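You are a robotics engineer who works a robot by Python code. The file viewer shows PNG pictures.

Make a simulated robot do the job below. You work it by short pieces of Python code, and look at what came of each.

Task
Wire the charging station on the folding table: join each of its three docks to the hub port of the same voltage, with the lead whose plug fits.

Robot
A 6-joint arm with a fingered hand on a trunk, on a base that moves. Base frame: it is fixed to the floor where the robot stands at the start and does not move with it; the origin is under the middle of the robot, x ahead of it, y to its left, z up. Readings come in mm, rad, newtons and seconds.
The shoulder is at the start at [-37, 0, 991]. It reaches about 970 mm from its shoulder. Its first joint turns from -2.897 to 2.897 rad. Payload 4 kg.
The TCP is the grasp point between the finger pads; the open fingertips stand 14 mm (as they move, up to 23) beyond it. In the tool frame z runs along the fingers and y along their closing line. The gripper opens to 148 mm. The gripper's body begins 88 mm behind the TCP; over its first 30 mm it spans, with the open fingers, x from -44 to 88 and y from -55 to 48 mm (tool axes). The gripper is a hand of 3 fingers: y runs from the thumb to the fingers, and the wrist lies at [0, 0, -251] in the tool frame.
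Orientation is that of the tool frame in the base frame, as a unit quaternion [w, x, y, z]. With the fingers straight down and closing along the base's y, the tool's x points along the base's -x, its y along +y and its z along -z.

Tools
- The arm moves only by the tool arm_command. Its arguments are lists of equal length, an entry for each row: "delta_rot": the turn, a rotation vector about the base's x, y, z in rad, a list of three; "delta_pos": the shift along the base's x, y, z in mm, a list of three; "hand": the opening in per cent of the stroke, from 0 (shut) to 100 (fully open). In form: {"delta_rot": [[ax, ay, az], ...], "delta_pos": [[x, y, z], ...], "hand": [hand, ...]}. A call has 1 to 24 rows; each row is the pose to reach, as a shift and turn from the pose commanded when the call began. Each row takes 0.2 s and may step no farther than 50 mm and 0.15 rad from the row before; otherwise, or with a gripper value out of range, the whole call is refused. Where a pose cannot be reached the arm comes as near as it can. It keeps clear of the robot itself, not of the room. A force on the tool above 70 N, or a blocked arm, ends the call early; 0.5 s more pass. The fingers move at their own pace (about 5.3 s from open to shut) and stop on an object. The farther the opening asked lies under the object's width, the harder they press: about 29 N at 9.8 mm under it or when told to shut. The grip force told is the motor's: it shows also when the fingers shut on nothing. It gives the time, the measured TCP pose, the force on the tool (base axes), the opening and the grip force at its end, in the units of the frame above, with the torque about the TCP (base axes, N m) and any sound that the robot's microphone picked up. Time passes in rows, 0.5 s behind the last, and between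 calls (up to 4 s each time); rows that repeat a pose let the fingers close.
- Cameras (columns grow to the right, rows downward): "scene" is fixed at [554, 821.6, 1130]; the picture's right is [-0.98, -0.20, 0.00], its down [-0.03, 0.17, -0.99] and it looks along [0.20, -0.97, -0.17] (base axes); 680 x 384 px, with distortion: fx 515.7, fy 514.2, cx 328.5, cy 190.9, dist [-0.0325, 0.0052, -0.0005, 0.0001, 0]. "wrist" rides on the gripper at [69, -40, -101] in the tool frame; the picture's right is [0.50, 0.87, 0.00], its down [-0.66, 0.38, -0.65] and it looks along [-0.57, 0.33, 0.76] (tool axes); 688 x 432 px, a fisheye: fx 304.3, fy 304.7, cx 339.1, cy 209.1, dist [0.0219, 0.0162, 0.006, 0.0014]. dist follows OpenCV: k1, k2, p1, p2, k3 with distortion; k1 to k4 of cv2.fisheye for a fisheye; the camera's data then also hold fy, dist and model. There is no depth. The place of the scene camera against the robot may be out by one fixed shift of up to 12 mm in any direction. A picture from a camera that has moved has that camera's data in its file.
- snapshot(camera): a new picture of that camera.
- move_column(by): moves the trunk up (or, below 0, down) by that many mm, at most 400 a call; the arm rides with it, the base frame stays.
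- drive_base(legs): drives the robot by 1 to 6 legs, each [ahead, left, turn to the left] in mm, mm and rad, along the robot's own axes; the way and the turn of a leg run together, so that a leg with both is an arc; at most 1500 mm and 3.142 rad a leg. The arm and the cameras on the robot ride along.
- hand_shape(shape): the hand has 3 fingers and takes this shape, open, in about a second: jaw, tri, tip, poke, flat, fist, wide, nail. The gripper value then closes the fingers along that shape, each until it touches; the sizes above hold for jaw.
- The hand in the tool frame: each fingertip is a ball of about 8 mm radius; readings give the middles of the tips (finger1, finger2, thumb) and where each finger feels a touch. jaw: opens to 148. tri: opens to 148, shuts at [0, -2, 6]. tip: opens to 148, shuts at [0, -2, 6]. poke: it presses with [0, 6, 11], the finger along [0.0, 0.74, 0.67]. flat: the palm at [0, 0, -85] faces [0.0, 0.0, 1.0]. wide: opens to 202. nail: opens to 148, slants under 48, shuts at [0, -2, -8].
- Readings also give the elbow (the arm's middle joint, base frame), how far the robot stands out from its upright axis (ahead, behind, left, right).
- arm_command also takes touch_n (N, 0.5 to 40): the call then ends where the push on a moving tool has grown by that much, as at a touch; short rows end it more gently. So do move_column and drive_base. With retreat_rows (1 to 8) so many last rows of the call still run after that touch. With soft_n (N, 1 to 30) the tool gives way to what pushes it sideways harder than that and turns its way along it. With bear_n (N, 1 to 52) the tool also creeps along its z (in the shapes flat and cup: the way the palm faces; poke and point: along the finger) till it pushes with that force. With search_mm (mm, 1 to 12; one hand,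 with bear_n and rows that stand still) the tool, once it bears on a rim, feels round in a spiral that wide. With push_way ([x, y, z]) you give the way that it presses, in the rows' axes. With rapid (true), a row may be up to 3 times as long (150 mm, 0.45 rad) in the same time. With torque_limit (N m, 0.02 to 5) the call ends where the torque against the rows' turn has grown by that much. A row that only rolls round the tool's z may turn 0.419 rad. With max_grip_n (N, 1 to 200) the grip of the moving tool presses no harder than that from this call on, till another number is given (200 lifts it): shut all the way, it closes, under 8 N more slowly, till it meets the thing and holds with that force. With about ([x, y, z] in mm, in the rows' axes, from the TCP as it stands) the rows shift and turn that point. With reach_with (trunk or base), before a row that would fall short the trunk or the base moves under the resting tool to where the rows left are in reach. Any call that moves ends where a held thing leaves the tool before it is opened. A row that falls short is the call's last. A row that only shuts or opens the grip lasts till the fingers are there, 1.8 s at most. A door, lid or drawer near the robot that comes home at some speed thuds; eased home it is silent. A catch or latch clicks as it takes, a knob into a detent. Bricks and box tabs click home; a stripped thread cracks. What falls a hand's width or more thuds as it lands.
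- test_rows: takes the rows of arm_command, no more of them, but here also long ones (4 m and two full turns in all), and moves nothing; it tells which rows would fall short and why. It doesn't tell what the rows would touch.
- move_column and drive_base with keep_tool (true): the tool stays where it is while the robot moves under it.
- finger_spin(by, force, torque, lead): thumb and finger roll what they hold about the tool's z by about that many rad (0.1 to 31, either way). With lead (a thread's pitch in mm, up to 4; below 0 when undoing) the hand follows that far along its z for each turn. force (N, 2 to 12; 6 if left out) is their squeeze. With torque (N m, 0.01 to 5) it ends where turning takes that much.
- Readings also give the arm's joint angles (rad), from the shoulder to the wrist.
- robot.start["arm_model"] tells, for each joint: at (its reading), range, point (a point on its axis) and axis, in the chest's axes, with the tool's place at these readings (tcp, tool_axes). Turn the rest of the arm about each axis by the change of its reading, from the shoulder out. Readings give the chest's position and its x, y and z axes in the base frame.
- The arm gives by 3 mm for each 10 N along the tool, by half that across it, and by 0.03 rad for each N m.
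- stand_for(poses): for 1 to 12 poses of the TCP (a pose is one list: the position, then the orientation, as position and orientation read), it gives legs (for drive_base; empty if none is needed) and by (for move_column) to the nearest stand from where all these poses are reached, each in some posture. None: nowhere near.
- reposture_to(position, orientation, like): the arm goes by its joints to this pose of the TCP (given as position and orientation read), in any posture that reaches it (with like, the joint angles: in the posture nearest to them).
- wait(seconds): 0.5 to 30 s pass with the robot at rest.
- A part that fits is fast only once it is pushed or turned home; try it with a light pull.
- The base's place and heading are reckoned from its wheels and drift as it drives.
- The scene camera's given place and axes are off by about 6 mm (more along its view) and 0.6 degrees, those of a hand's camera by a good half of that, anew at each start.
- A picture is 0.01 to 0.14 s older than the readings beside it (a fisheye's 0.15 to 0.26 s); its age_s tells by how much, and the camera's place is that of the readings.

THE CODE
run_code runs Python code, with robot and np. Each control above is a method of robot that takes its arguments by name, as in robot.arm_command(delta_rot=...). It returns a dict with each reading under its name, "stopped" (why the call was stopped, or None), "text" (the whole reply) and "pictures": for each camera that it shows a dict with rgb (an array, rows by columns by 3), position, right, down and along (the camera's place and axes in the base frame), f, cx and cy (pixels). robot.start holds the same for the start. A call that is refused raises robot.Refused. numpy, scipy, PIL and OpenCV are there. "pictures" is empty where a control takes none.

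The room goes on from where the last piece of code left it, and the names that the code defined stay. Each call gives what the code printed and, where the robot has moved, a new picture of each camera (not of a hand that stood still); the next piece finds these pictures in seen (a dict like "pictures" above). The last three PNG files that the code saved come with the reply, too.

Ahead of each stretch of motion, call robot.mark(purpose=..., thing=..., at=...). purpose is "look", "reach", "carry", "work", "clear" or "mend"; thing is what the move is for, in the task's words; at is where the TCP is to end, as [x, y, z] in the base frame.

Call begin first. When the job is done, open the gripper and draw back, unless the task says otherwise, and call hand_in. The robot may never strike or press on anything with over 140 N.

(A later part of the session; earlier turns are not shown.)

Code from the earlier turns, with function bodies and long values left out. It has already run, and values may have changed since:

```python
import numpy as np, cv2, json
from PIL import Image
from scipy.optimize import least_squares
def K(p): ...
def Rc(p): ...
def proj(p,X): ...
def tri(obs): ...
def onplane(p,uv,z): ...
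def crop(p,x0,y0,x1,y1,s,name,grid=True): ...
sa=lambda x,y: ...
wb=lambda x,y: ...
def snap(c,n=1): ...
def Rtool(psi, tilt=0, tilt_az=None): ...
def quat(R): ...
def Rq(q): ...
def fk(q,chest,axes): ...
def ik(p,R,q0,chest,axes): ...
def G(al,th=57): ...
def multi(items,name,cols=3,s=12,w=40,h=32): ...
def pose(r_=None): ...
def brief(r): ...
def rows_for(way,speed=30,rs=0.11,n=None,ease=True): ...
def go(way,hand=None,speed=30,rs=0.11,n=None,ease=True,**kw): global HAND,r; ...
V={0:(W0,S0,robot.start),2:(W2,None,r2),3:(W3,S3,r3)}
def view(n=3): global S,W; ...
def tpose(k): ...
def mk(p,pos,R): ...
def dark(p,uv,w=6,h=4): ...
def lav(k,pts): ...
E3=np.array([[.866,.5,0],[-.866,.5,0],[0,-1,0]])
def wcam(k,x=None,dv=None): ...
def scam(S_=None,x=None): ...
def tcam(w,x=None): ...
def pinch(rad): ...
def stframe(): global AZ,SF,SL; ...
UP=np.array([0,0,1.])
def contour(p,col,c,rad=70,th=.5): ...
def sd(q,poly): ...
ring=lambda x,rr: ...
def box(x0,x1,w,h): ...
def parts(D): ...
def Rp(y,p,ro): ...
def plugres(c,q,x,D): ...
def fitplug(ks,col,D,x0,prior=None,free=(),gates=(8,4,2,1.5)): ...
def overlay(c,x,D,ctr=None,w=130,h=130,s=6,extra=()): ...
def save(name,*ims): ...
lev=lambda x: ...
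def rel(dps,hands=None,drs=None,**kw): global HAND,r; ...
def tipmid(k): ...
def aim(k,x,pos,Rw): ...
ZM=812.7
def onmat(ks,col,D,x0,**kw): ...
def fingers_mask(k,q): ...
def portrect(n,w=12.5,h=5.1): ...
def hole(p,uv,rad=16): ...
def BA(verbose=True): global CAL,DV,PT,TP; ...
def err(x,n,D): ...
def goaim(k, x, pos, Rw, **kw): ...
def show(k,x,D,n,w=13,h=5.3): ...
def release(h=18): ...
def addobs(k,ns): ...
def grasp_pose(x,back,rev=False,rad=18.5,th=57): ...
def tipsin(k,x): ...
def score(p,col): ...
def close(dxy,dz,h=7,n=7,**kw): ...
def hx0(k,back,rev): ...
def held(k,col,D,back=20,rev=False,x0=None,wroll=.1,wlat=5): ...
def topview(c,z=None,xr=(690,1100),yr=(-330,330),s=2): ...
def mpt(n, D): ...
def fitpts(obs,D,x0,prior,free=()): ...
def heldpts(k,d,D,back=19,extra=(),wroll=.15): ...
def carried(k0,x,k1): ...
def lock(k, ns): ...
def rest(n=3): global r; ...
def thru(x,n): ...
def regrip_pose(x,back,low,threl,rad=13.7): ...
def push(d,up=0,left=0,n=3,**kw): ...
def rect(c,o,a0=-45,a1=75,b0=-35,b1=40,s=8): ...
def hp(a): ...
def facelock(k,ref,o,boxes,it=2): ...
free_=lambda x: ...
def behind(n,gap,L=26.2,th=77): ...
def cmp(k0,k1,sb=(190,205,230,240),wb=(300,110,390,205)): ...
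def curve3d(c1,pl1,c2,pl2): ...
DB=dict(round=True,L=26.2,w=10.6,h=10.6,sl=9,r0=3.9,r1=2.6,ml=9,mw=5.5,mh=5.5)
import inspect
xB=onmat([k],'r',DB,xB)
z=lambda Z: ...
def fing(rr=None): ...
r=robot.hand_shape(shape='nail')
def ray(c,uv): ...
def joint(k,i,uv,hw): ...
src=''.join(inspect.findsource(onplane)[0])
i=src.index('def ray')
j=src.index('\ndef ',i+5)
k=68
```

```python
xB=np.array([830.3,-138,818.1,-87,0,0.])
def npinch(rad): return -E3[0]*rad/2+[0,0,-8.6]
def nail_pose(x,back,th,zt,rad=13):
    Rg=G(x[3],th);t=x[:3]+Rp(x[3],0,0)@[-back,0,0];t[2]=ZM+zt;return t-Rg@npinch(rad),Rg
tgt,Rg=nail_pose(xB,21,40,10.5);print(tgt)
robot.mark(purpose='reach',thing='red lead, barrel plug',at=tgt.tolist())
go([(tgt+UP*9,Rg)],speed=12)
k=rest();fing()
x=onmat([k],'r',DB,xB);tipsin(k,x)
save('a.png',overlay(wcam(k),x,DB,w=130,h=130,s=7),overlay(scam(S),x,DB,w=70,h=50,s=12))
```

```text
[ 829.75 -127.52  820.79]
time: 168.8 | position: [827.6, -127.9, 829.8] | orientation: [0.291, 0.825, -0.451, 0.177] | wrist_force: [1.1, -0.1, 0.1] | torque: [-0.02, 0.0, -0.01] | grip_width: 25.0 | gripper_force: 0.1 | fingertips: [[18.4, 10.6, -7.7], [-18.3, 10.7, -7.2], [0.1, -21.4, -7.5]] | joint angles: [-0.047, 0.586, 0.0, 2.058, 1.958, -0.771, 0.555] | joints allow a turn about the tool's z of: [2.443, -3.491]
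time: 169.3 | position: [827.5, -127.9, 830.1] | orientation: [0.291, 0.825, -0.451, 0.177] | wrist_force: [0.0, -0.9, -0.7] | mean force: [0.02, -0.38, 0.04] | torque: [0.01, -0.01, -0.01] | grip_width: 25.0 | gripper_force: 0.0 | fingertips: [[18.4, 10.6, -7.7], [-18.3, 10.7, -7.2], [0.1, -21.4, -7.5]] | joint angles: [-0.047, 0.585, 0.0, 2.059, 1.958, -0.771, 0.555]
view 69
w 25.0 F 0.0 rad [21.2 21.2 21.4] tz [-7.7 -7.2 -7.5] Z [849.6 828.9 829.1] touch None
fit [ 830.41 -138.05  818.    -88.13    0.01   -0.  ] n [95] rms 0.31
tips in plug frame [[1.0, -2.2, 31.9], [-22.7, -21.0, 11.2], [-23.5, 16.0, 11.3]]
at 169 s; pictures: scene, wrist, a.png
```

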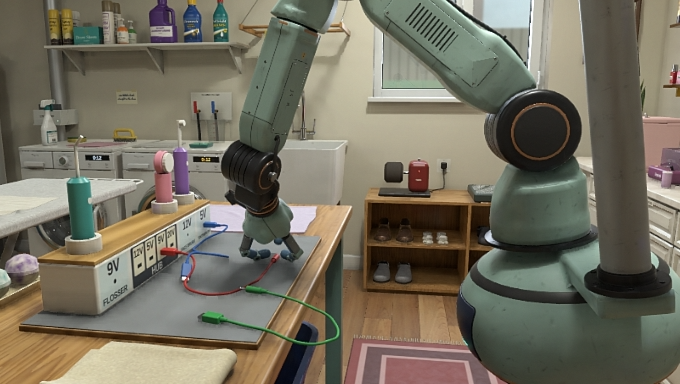

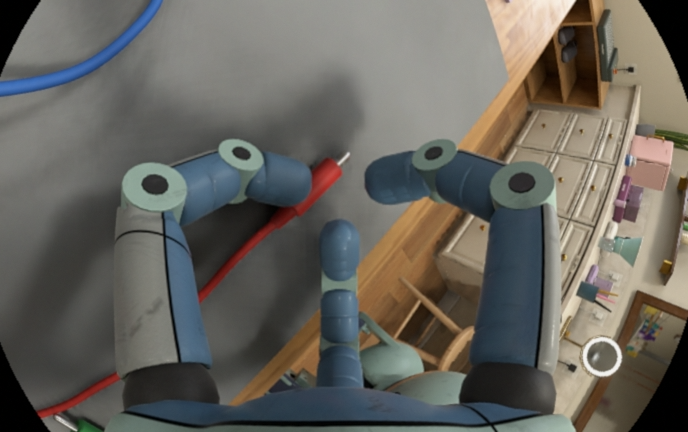

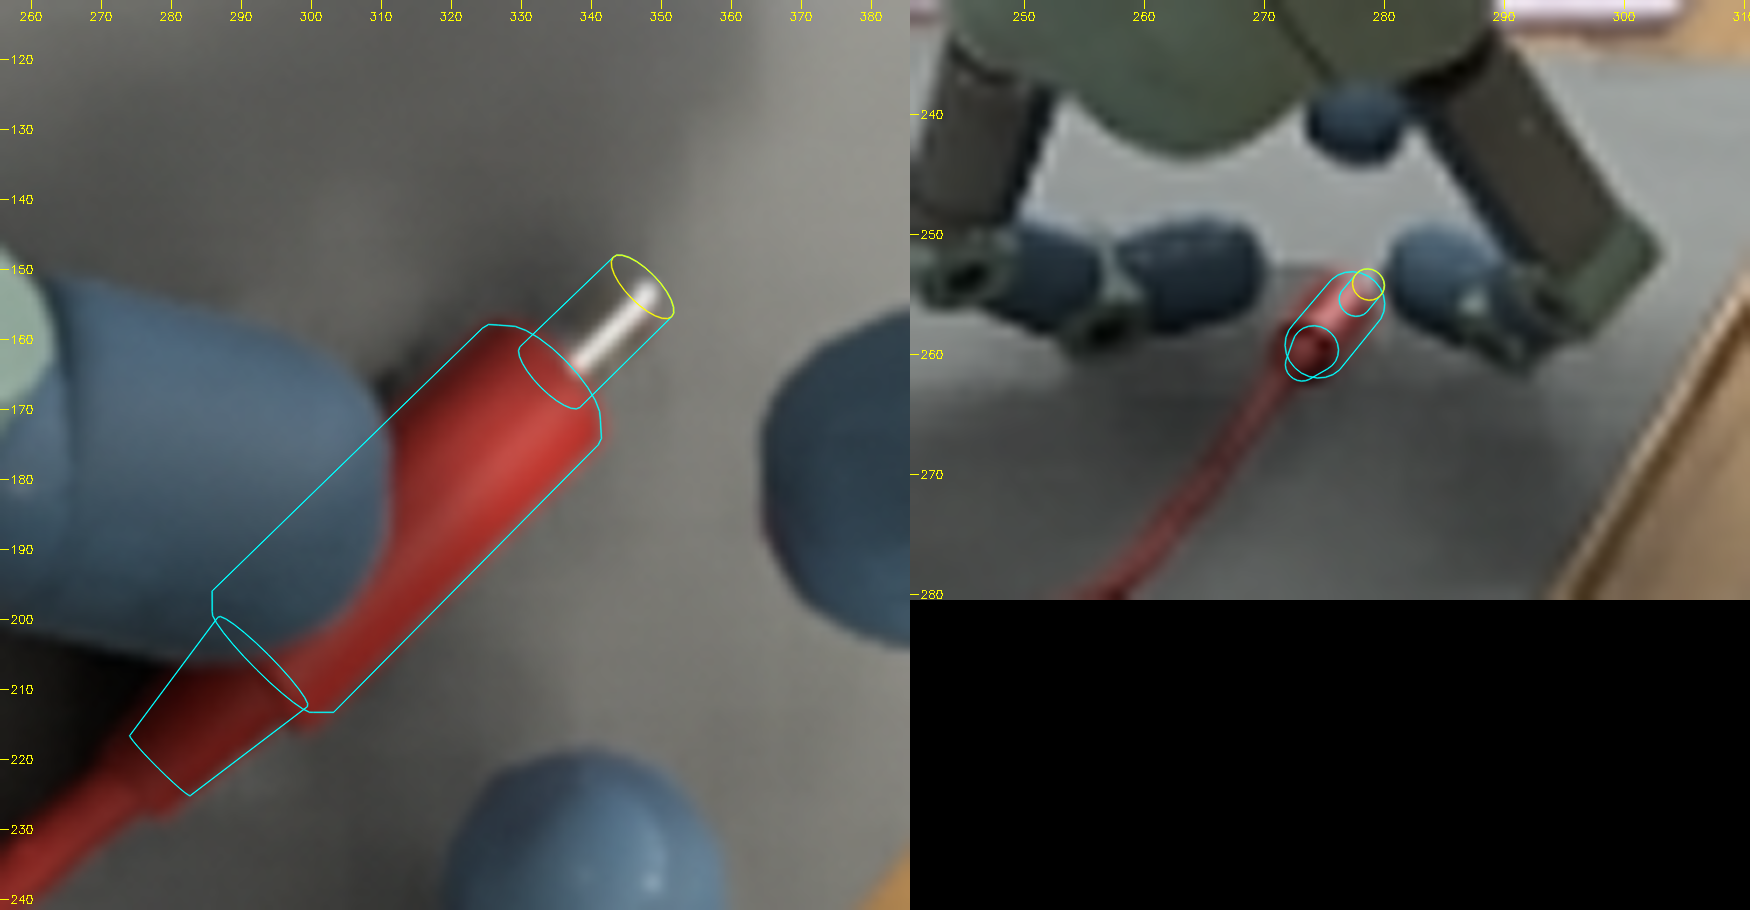

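```python
xB=x.copy();d=Rp(xB[3],0,0)@[-1.2,2.2,0]
rel([d+[0,0,-z] for z in (2,3.5,5,6,7,8,9,10,11)],[15]*9,touch_n=1.5)
fing();k=view(1)
x=onmat([k],'r',DB,xB);tipsin(k,x)
save('a.png',overlay(wcam(k),x,DB,w=130,h=130,s=7),overlay(scam(S),x,DB,w=70,h=50,s=12))
```

```text
time: 171.6 | position: [830.9, -127.2, 821.7] | orientation: [0.29, 0.825, -0.451, 0.177] | wrist_force: [-0.6, -0.7, 1.8] | torque: [0.03, -0.04, -0.02] | grip_width: 22.0 | gripper_force: 0.1 | fingertips: [[16.4, 9.5, -8.3], [-15.5, 10.1, -8.0], [0.4, -19.6, -7.7]] | touch: [-, -, [-5.3, -43.6, -7.0]] | joint angles: [-0.051, 0.609, 0.0, 2.044, 1.951, -0.768, 0.569] | joints allow a turn about the tool's z of: [2.443, -3.491] | stopped in row 9: the force on the tool changed by as much as was asked; the commanded pose now lies on the row's line, as far along as the tool got
w 22.0 F 0.1 rad [19.  18.5 19.6] tz [-8.3 -8.  -7.7] Z [840.2 822.5 821.6] touch [None, None, [-12.6, 18.0, -11.4]]
view 70
fit [ 830.99 -137.56  818.    -86.75   -0.01    0.  ] n [96] rms 0.39
tips in plug frame [[-2.1, 0.4, 22.4], [-23.1, -15.8, 4.7], [-23.4, 17.9, 3.8]]
at 172 s; pictures: scene, wrist, a.png
```

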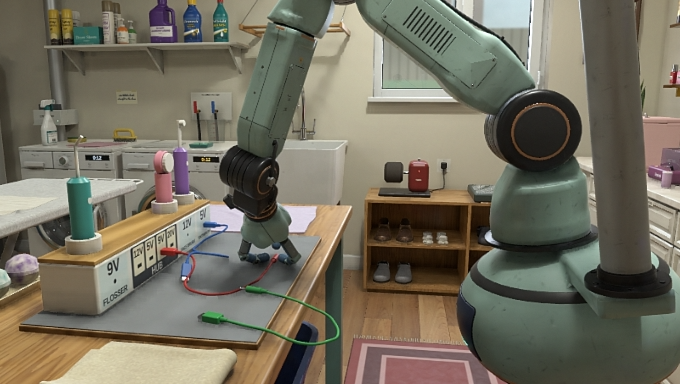

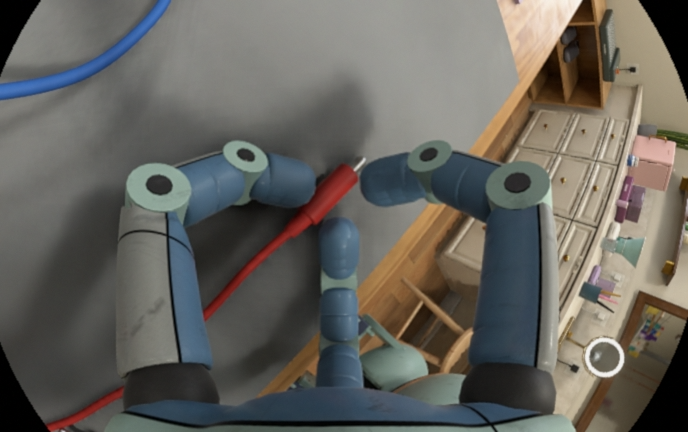

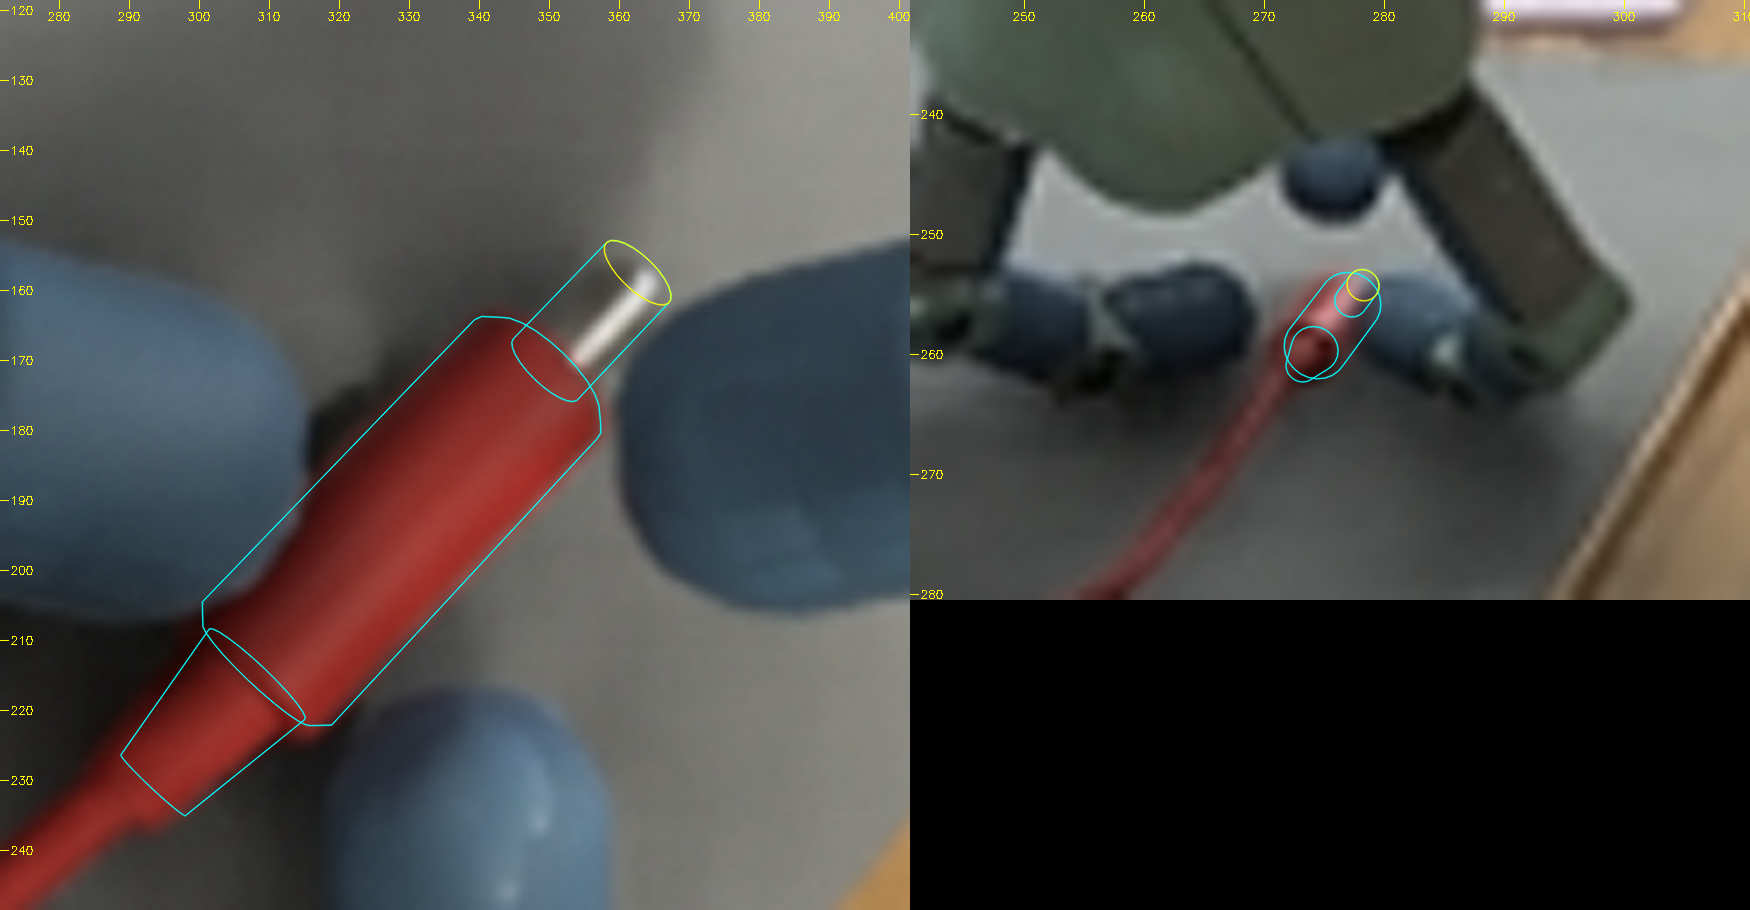

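```python
d=Rp(xB[3],0,0)@[0,-.6,0]
rel([d+[0,0,-z] for z in (1,1.8,2.1,2.1,2.1,2.1,2.1)],[0]*7,max_grip_n=5)
fing();k=view()
x=onmat([k],'r',DB,xB);tipsin(k,x)
save('a.png',overlay(wcam(k),x,DB,w=130,h=130,s=7),overlay(scam(S),x,DB,w=70,h=50,s=12))
```

```text
time: 173.3 | position: [830.1, -126.6, 820.2] | orientation: [0.29, 0.825, -0.451, 0.178] | wrist_force: [0.4, -0.2, 2.6] | mean force: [0.34, 0.27, 2.5] | torque: [0.05, -0.06, -0.06] | grip_width: 6.3 | gripper_force: 5.3 | fingertips: [[4.3, 1.7, -10.3], [-9.9, 8.4, -8.0], [0.5, -13.8, -7.9]] | touch: [[-1.5, 0.2, -4.7], [-8.6, 2.2, -1.1], [-4.1, -8.0, -1.0]] | joint angles: [-0.049, 0.614, 0.0, 2.044, 1.946, -0.766, 0.576] | joints allow a turn about the tool's z of: [2.443, -3.491]
w 6.3 F 5.3 rad [ 4.6 12.8 13.8] tz [-10.3  -8.   -7.9] Z [831.  823.5 822.2] touch [[-0.9, -1.6, -8.0], [2.9, 6.0, -6.6], [3.6, -7.3, -6.0]]
view 71
fit [ 831.44 -138.42  818.    -81.84    0.      0.  ] n [52] rms 0.47
tips in plug frame [[-14.9, 1.5, 12.8], [-21.5, -10.8, 5.3], [-20.7, 13.6, 3.9]]
at 173 s; pictures: scene, wrist, a.png
```

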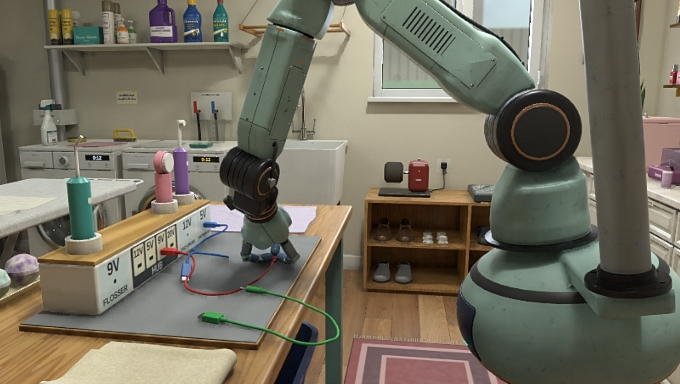

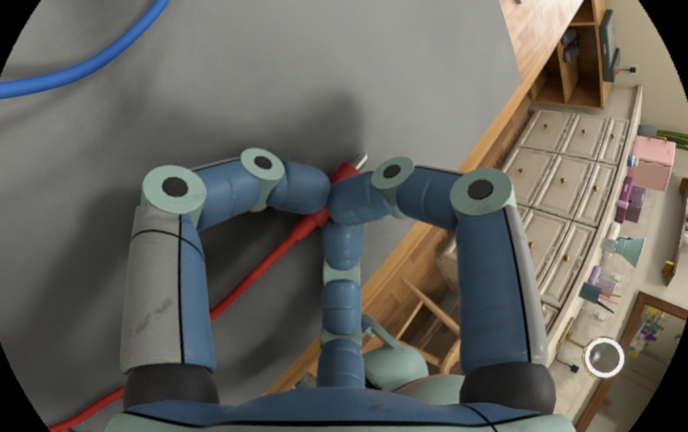

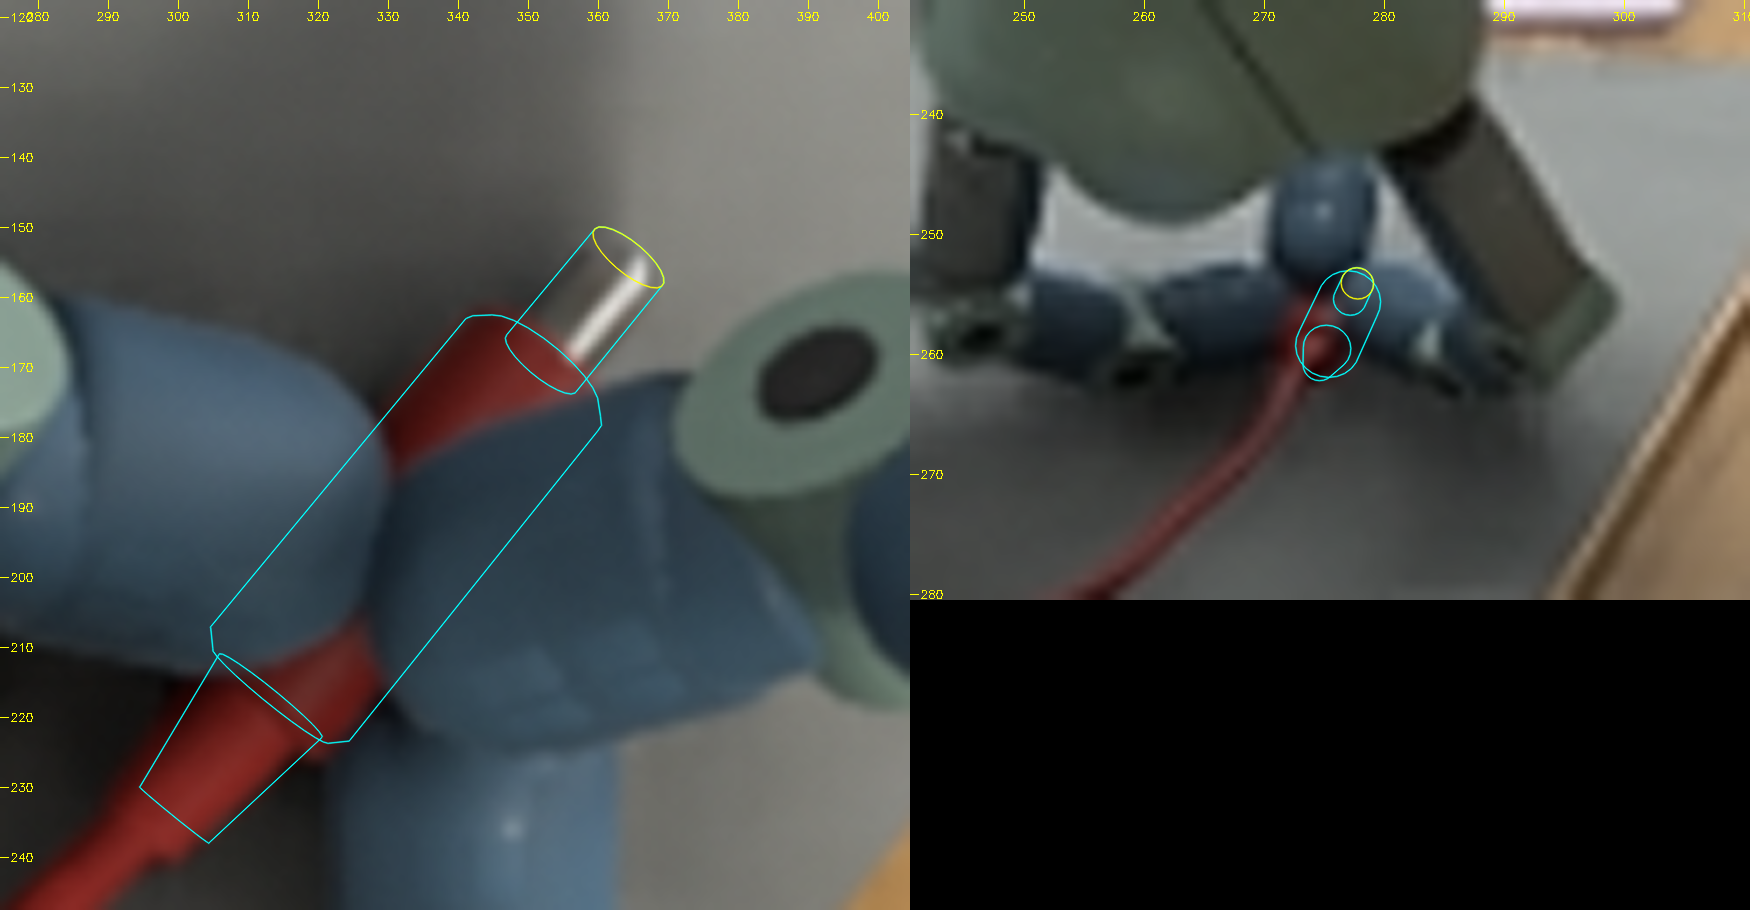

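```python
robot.mark(purpose='carry',thing='red lead, barrel plug to the 9V dock',at=(PT['d9']-SF*20+UP*4).tolist())
rel([[0,0,3],[0,0,8],[0,0,15],[0,1,23],[0,3,30],[0,3,30],[0,3,30]])
fing()
k=view()
xh=held(k,'r',DB,back=21)
save('a.png',overlay(wcam(k),xh,DB,w=130,h=130,s=7),overlay(scam(S),xh,DB,w=70,h=50,s=12))
```

```text
time: 174.8 | position: [830.0, -123.6, 849.5] | orientation: [0.291, 0.824, -0.451, 0.178] | wrist_force: [0.5, 0.0, -1.2] | mean force: [-0.06, -0.27, -0.14] | torque: [-0.01, 0.01, 0.0] | grip_width: 5.7 | gripper_force: 3.1 | fingertips: [[3.7, 3.0, -11.0], [-11.5, 8.4, -6.9], [0.6, -12.7, -7.2]] | touch: [-, [-8.2, 1.4, -0.4], [-5.6, -7.2, -0.2]] | joint angles: [-0.058, 0.539, 0.0, 2.061, 2.004, -0.794, 0.503] | joints allow a turn about the tool's z of: [2.443, -3.491]
w 5.7 F 3.1 rad [ 4.7 14.2 12.7] tz [-11.   -6.9  -7.2] Z [861.  851.1 851.3] touch [None, [3.7, 7.7, -5.4], [2.5, -7.9, -7.1]]
view 72
fit [ 831.43 -135.17  849.71  -82.06    8.03    0.  ] n [52] rms 0.39
tips in plug frame [[-13.4, -0.5, 13.7], [-21.2, -12.2, 4.8], [-19.2, 12.1, 4.8]]
hand yaw -87.3
at 175 s; pictures: scene, wrist, a.png
```

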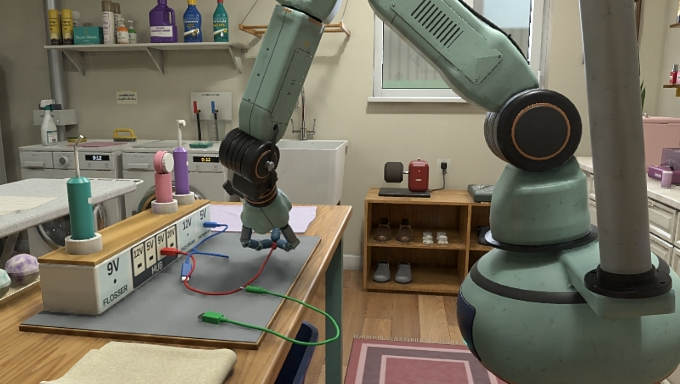

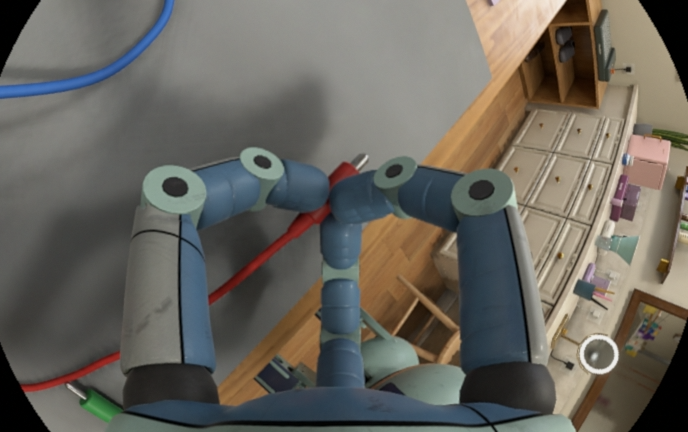

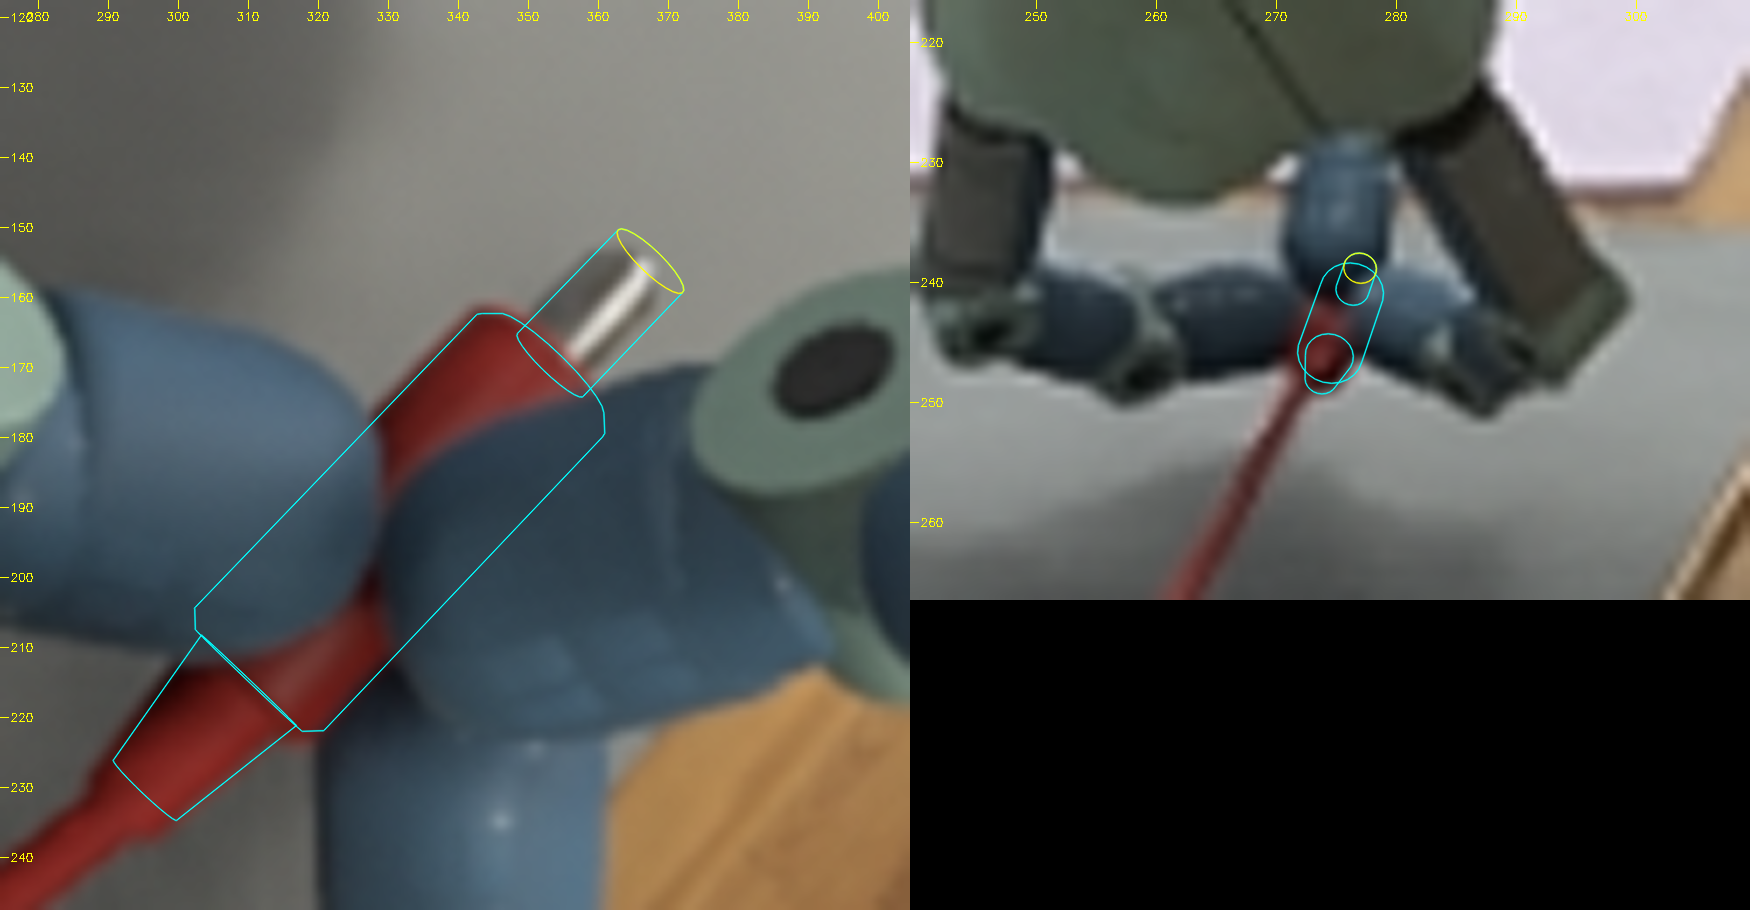

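```python
way=[(np.array([862.,-88,915]),G(-68,42)),(np.array([920.,10,942]),G(-30,46)),(np.array([945.,105,910]),G(-3,50)),(np.array([952.,133,868]),G(0,52))]
dp,dr=rows_for(way,20,.09)
t=robot.test_rows(delta_pos=dp,delta_rot=dr,hand=[0.]*len(dp));print(len(dp),t['text'])
```

```text
23 every row is in reach
fingertips at the last pose, as now bent (base frame): [[947.0, 132.0, 879.0], [943.0, 120.0, 869.0], [942.0, 144.0, 868.0]]
at 175 s; pictures: scene, wrist
```

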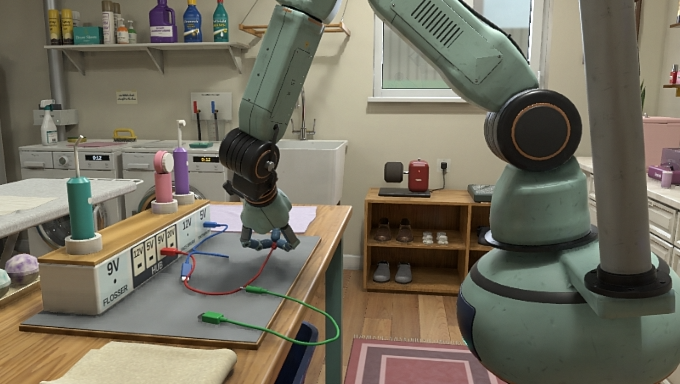

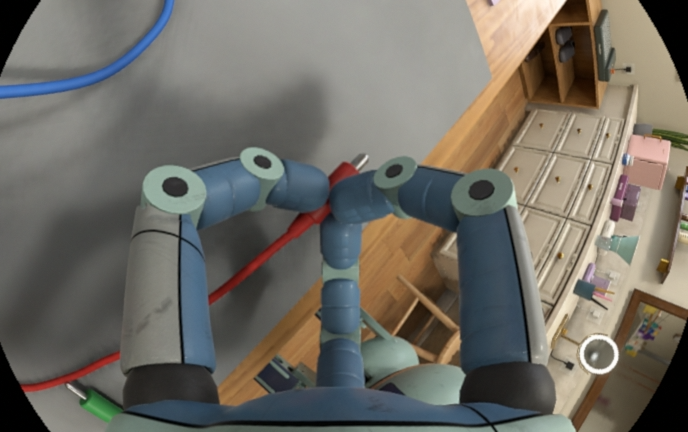

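```python
way=[(np.array([860.,-90,905]),G(-68,41)),(np.array([918.,10,932]),G(-30,43)),(np.array([948.,118,895]),G(-2,46))]
go(way,hand=0,speed=20,rs=.09,max_grip_n=6)
fing();k=rest();fing()
xh=held(k,'r',DB,back=21)
save('a.png',overlay(wcam(k),xh,DB,w=130,h=130,s=7),overlay(scam(S),xh,DB,w=70,h=50,s=12))
crop(S,60,140,360,360,4,'b.png')
```

```text
time: 179.2 | position: [949.5, 119.0, 896.3] | orientation: [0.109, 0.893, 0.224, 0.375] | wrist_force: [0.2, -0.7, 0.2] | torque: [0.0, -0.02, 0.0] | grip_width: 5.7 | gripper_force: 2.9 | fingertips: [[3.7, 3.0, -11.0], [-11.5, 8.4, -6.9], [0.6, -12.7, -7.2]] | touch: [-, [-8.4, 1.6, -0.4], [-4.8, -8.1, 0.0]] | joint angles: [-0.291, 0.433, 0.0, 2.187, 0.616, -0.494, 0.696] | joints allow a turn about the tool's z of: [2.269, -3.665]
w 5.7 F 2.9 rad [ 4.7 14.2 12.7] tz [-11.   -6.9  -7.2] Z [907.3 897.  897.1] touch [None, [4.2, 7.4, -5.1], [3.5, -6.7, -6.7]]
time: 179.7 | position: [949.4, 118.7, 896.6] | orientation: [0.109, 0.893, 0.223, 0.375] | wrist_force: [0.6, 0.1, -0.9] | mean force: [0.22, 0.18, -0.19] | torque: [0.01, -0.01, 0.0] | grip_width: 5.7 | gripper_force: 3.3 | fingertips: [[3.7, 3.0, -11.0], [-11.5, 8.4, -6.9], [0.6, -12.7, -7.2]] | touch: [-, [-9.4, 0.7, 0.1], [-4.9, -7.5, -0.2]] | joint angles: [-0.29, 0.433, 0.0, 2.187, 0.613, -0.494, 0.698]
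view 73
w 5.7 F 3.3 rad [ 4.7 14.2 12.7] tz [-11.   -6.9  -7.2] Z [907.6 897.3 897.4] touch [None, [3.6, 7.7, -6.3], [3.6, -7.3, -6.4]]
fit [960.64 119.32 898.8    5.3   19.82   0.  ] n [43] rms 0.44
tips in plug frame [[-12.1, -0.5, 13.4], [-21.1, -12.1, 5.6], [-18.4, 12.0, 4.8]]
hand yaw -2.0
at 180 s; pictures: scene, wrist, a.png, b.png
```

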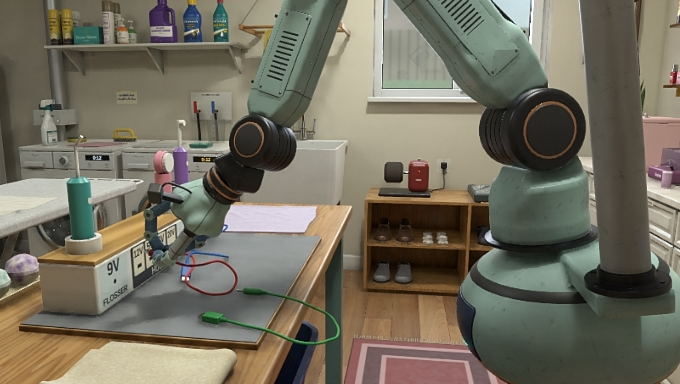

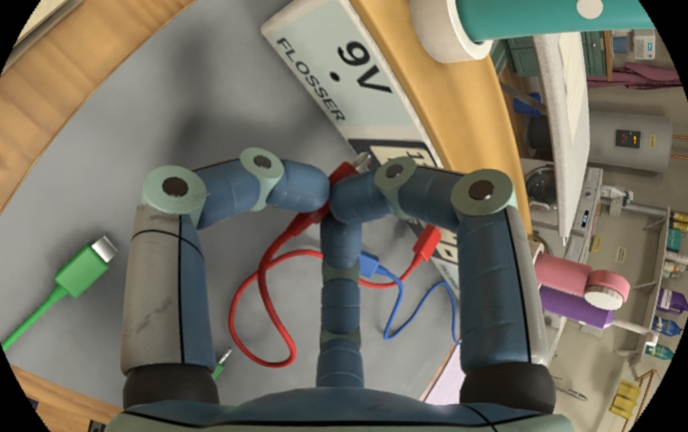

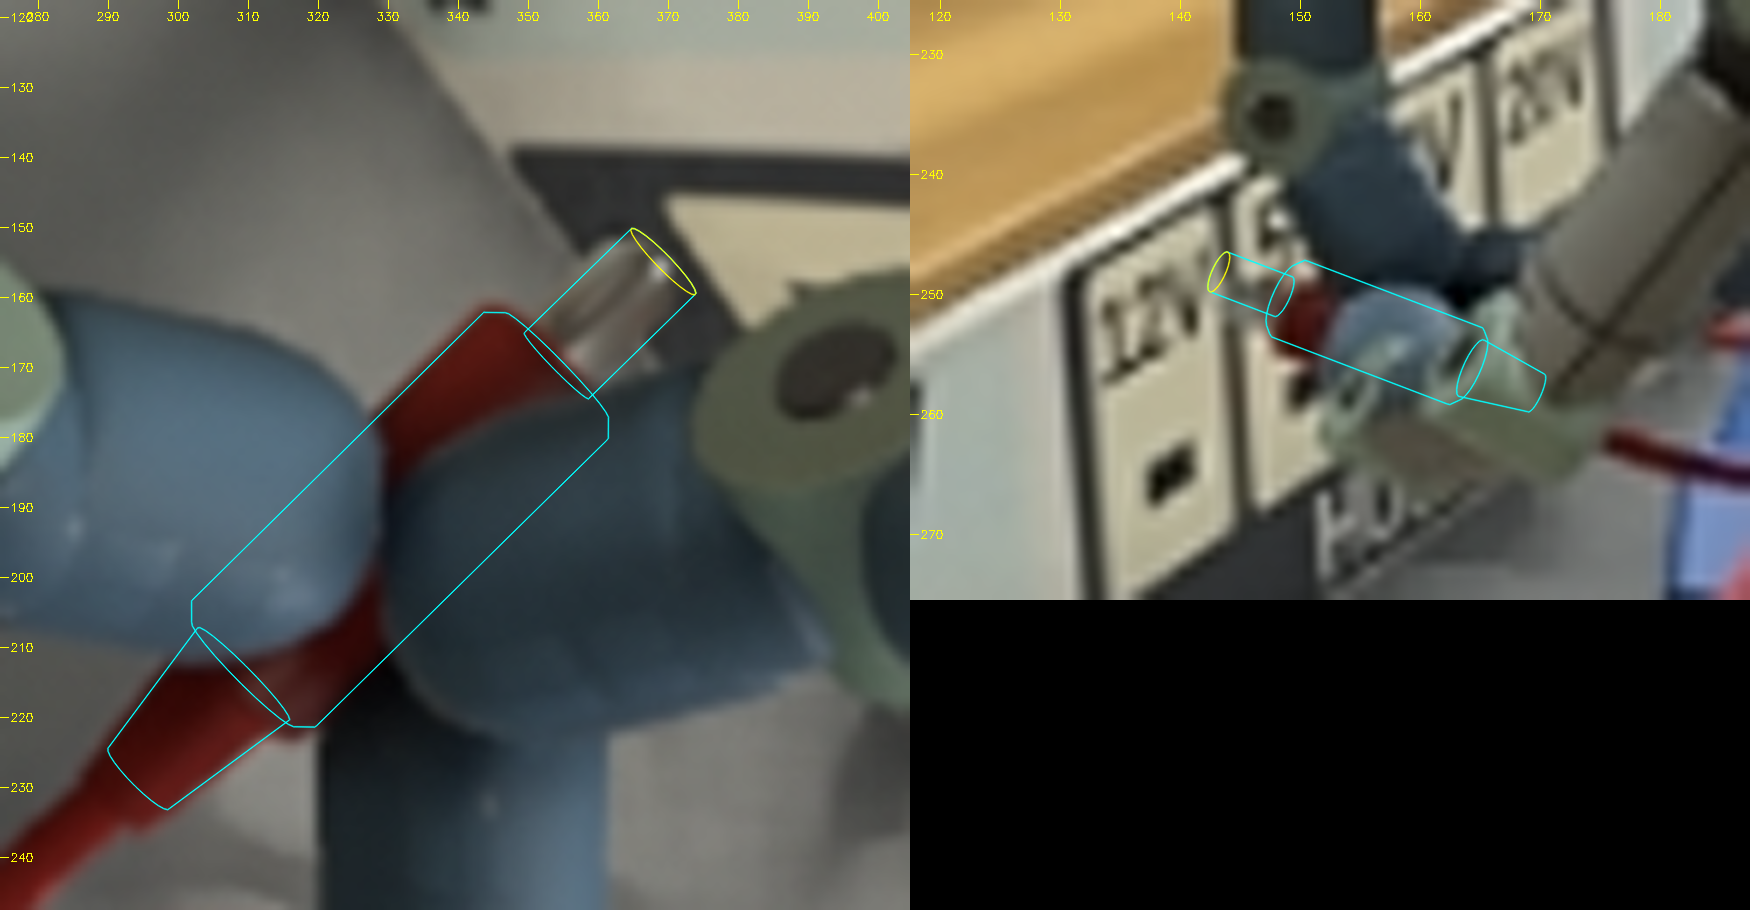

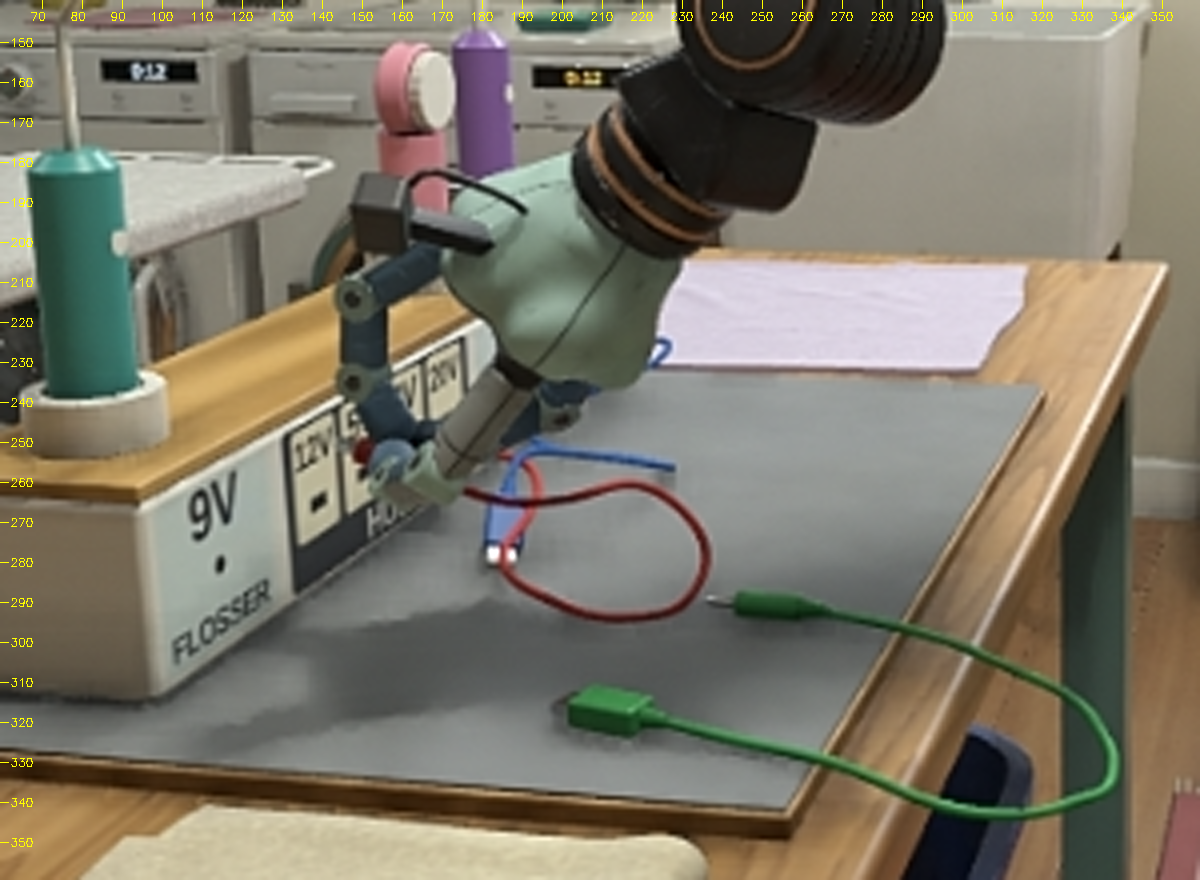

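```python
DB['L']=27.;DB['w']=DB['h']=11.;DB['ml']=8.6
xh=held(k,'r',DB,back=21,x0=xh)
Rw=Rp(AZ,xh[4],0);pos=PT['d9']-SF*7-Rw[:,0]*DB['ml']
goaim(k,xh,pos,Rw,speed=10)
k=rest();fing()
lock(k,['d9'])
xh=held(k,'r',DB,back=21,x0=carried(k-1,xh,k));err(xh,'d9',DB)
show(k,xh,DB,'d9',6.2)
crop(S,60,180,260,330,7,'b.png')
```

```text
fit [960.74 118.95 898.77   4.4   20.86  -0.  ] n [43] rms 0.39
tips in plug frame [[-11.9, -0.3, 13.6], [-20.9, -12.1, 6.0], [-18.5, 12.1, 5.2]]
hand yaw -2.0
time: 181.8 | position: [981.2, 137.8, 846.5] | orientation: [0.115, 0.896, 0.212, 0.373] | wrist_force: [-0.3, -1.0, -0.2] | torque: [0.01, -0.02, -0.02] | grip_width: 5.7 | gripper_force: 2.7 | fingertips: [[3.7, 3.0, -11.0], [-11.5, 8.4, -6.9], [0.6, -12.7, -7.2]] | touch: [-, [-9.8, 1.7, -0.1], [-4.7, -7.5, -0.1]] | joint angles: [-0.316, 0.607, 0.0, 2.037, 0.67, -0.525, 0.688] | joints allow a turn about the tool's z of: [2.269, -3.665]
time: 182.3 | position: [981.5, 137.7, 846.1] | orientation: [0.115, 0.896, 0.212, 0.373] | wrist_force: [-0.2, -0.6, -0.4] | mean force: [-0.18, -0.04, -0.43] | torque: [-0.03, -0.01, 0.01] | grip_width: 5.7 | gripper_force: 3.0 | fingertips: [[3.7, 3.0, -11.0], [-11.5, 8.4, -6.9], [0.6, -12.7, -7.2]] | touch: [-, [-8.8, 0.8, 0.3], [-5.0, -7.6, 0.2]] | joint angles: [-0.316, 0.607, 0.0, 2.035, 0.668, -0.525, 0.689]
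view 74
w 5.7 F 3.0 rad [ 4.7 14.2 12.7] tz [-11.   -6.9  -7.2] Z [857.1 846.8 846.9] touch [None, [4.1, 7.9, -6.1], [3.8, -7.2, -6.8]]
{'d9': array([-0.53, -2.97])}
fit [992.28 138.01 848.86   4.94  21.07   0.  ] n [49] rms 0.41
tips in plug frame [[-11.8, -0.5, 13.2], [-21.2, -12.0, 5.8], [-18.1, 12.1, 4.7]]
hand yaw -3.5
tip vs port: ahead -10.60 left 1.40 up -0.29 | yaw 2.4 pitch 21.1 roll 0.0
at 182 s; pictures: scene, wrist, a.png, b.png
```

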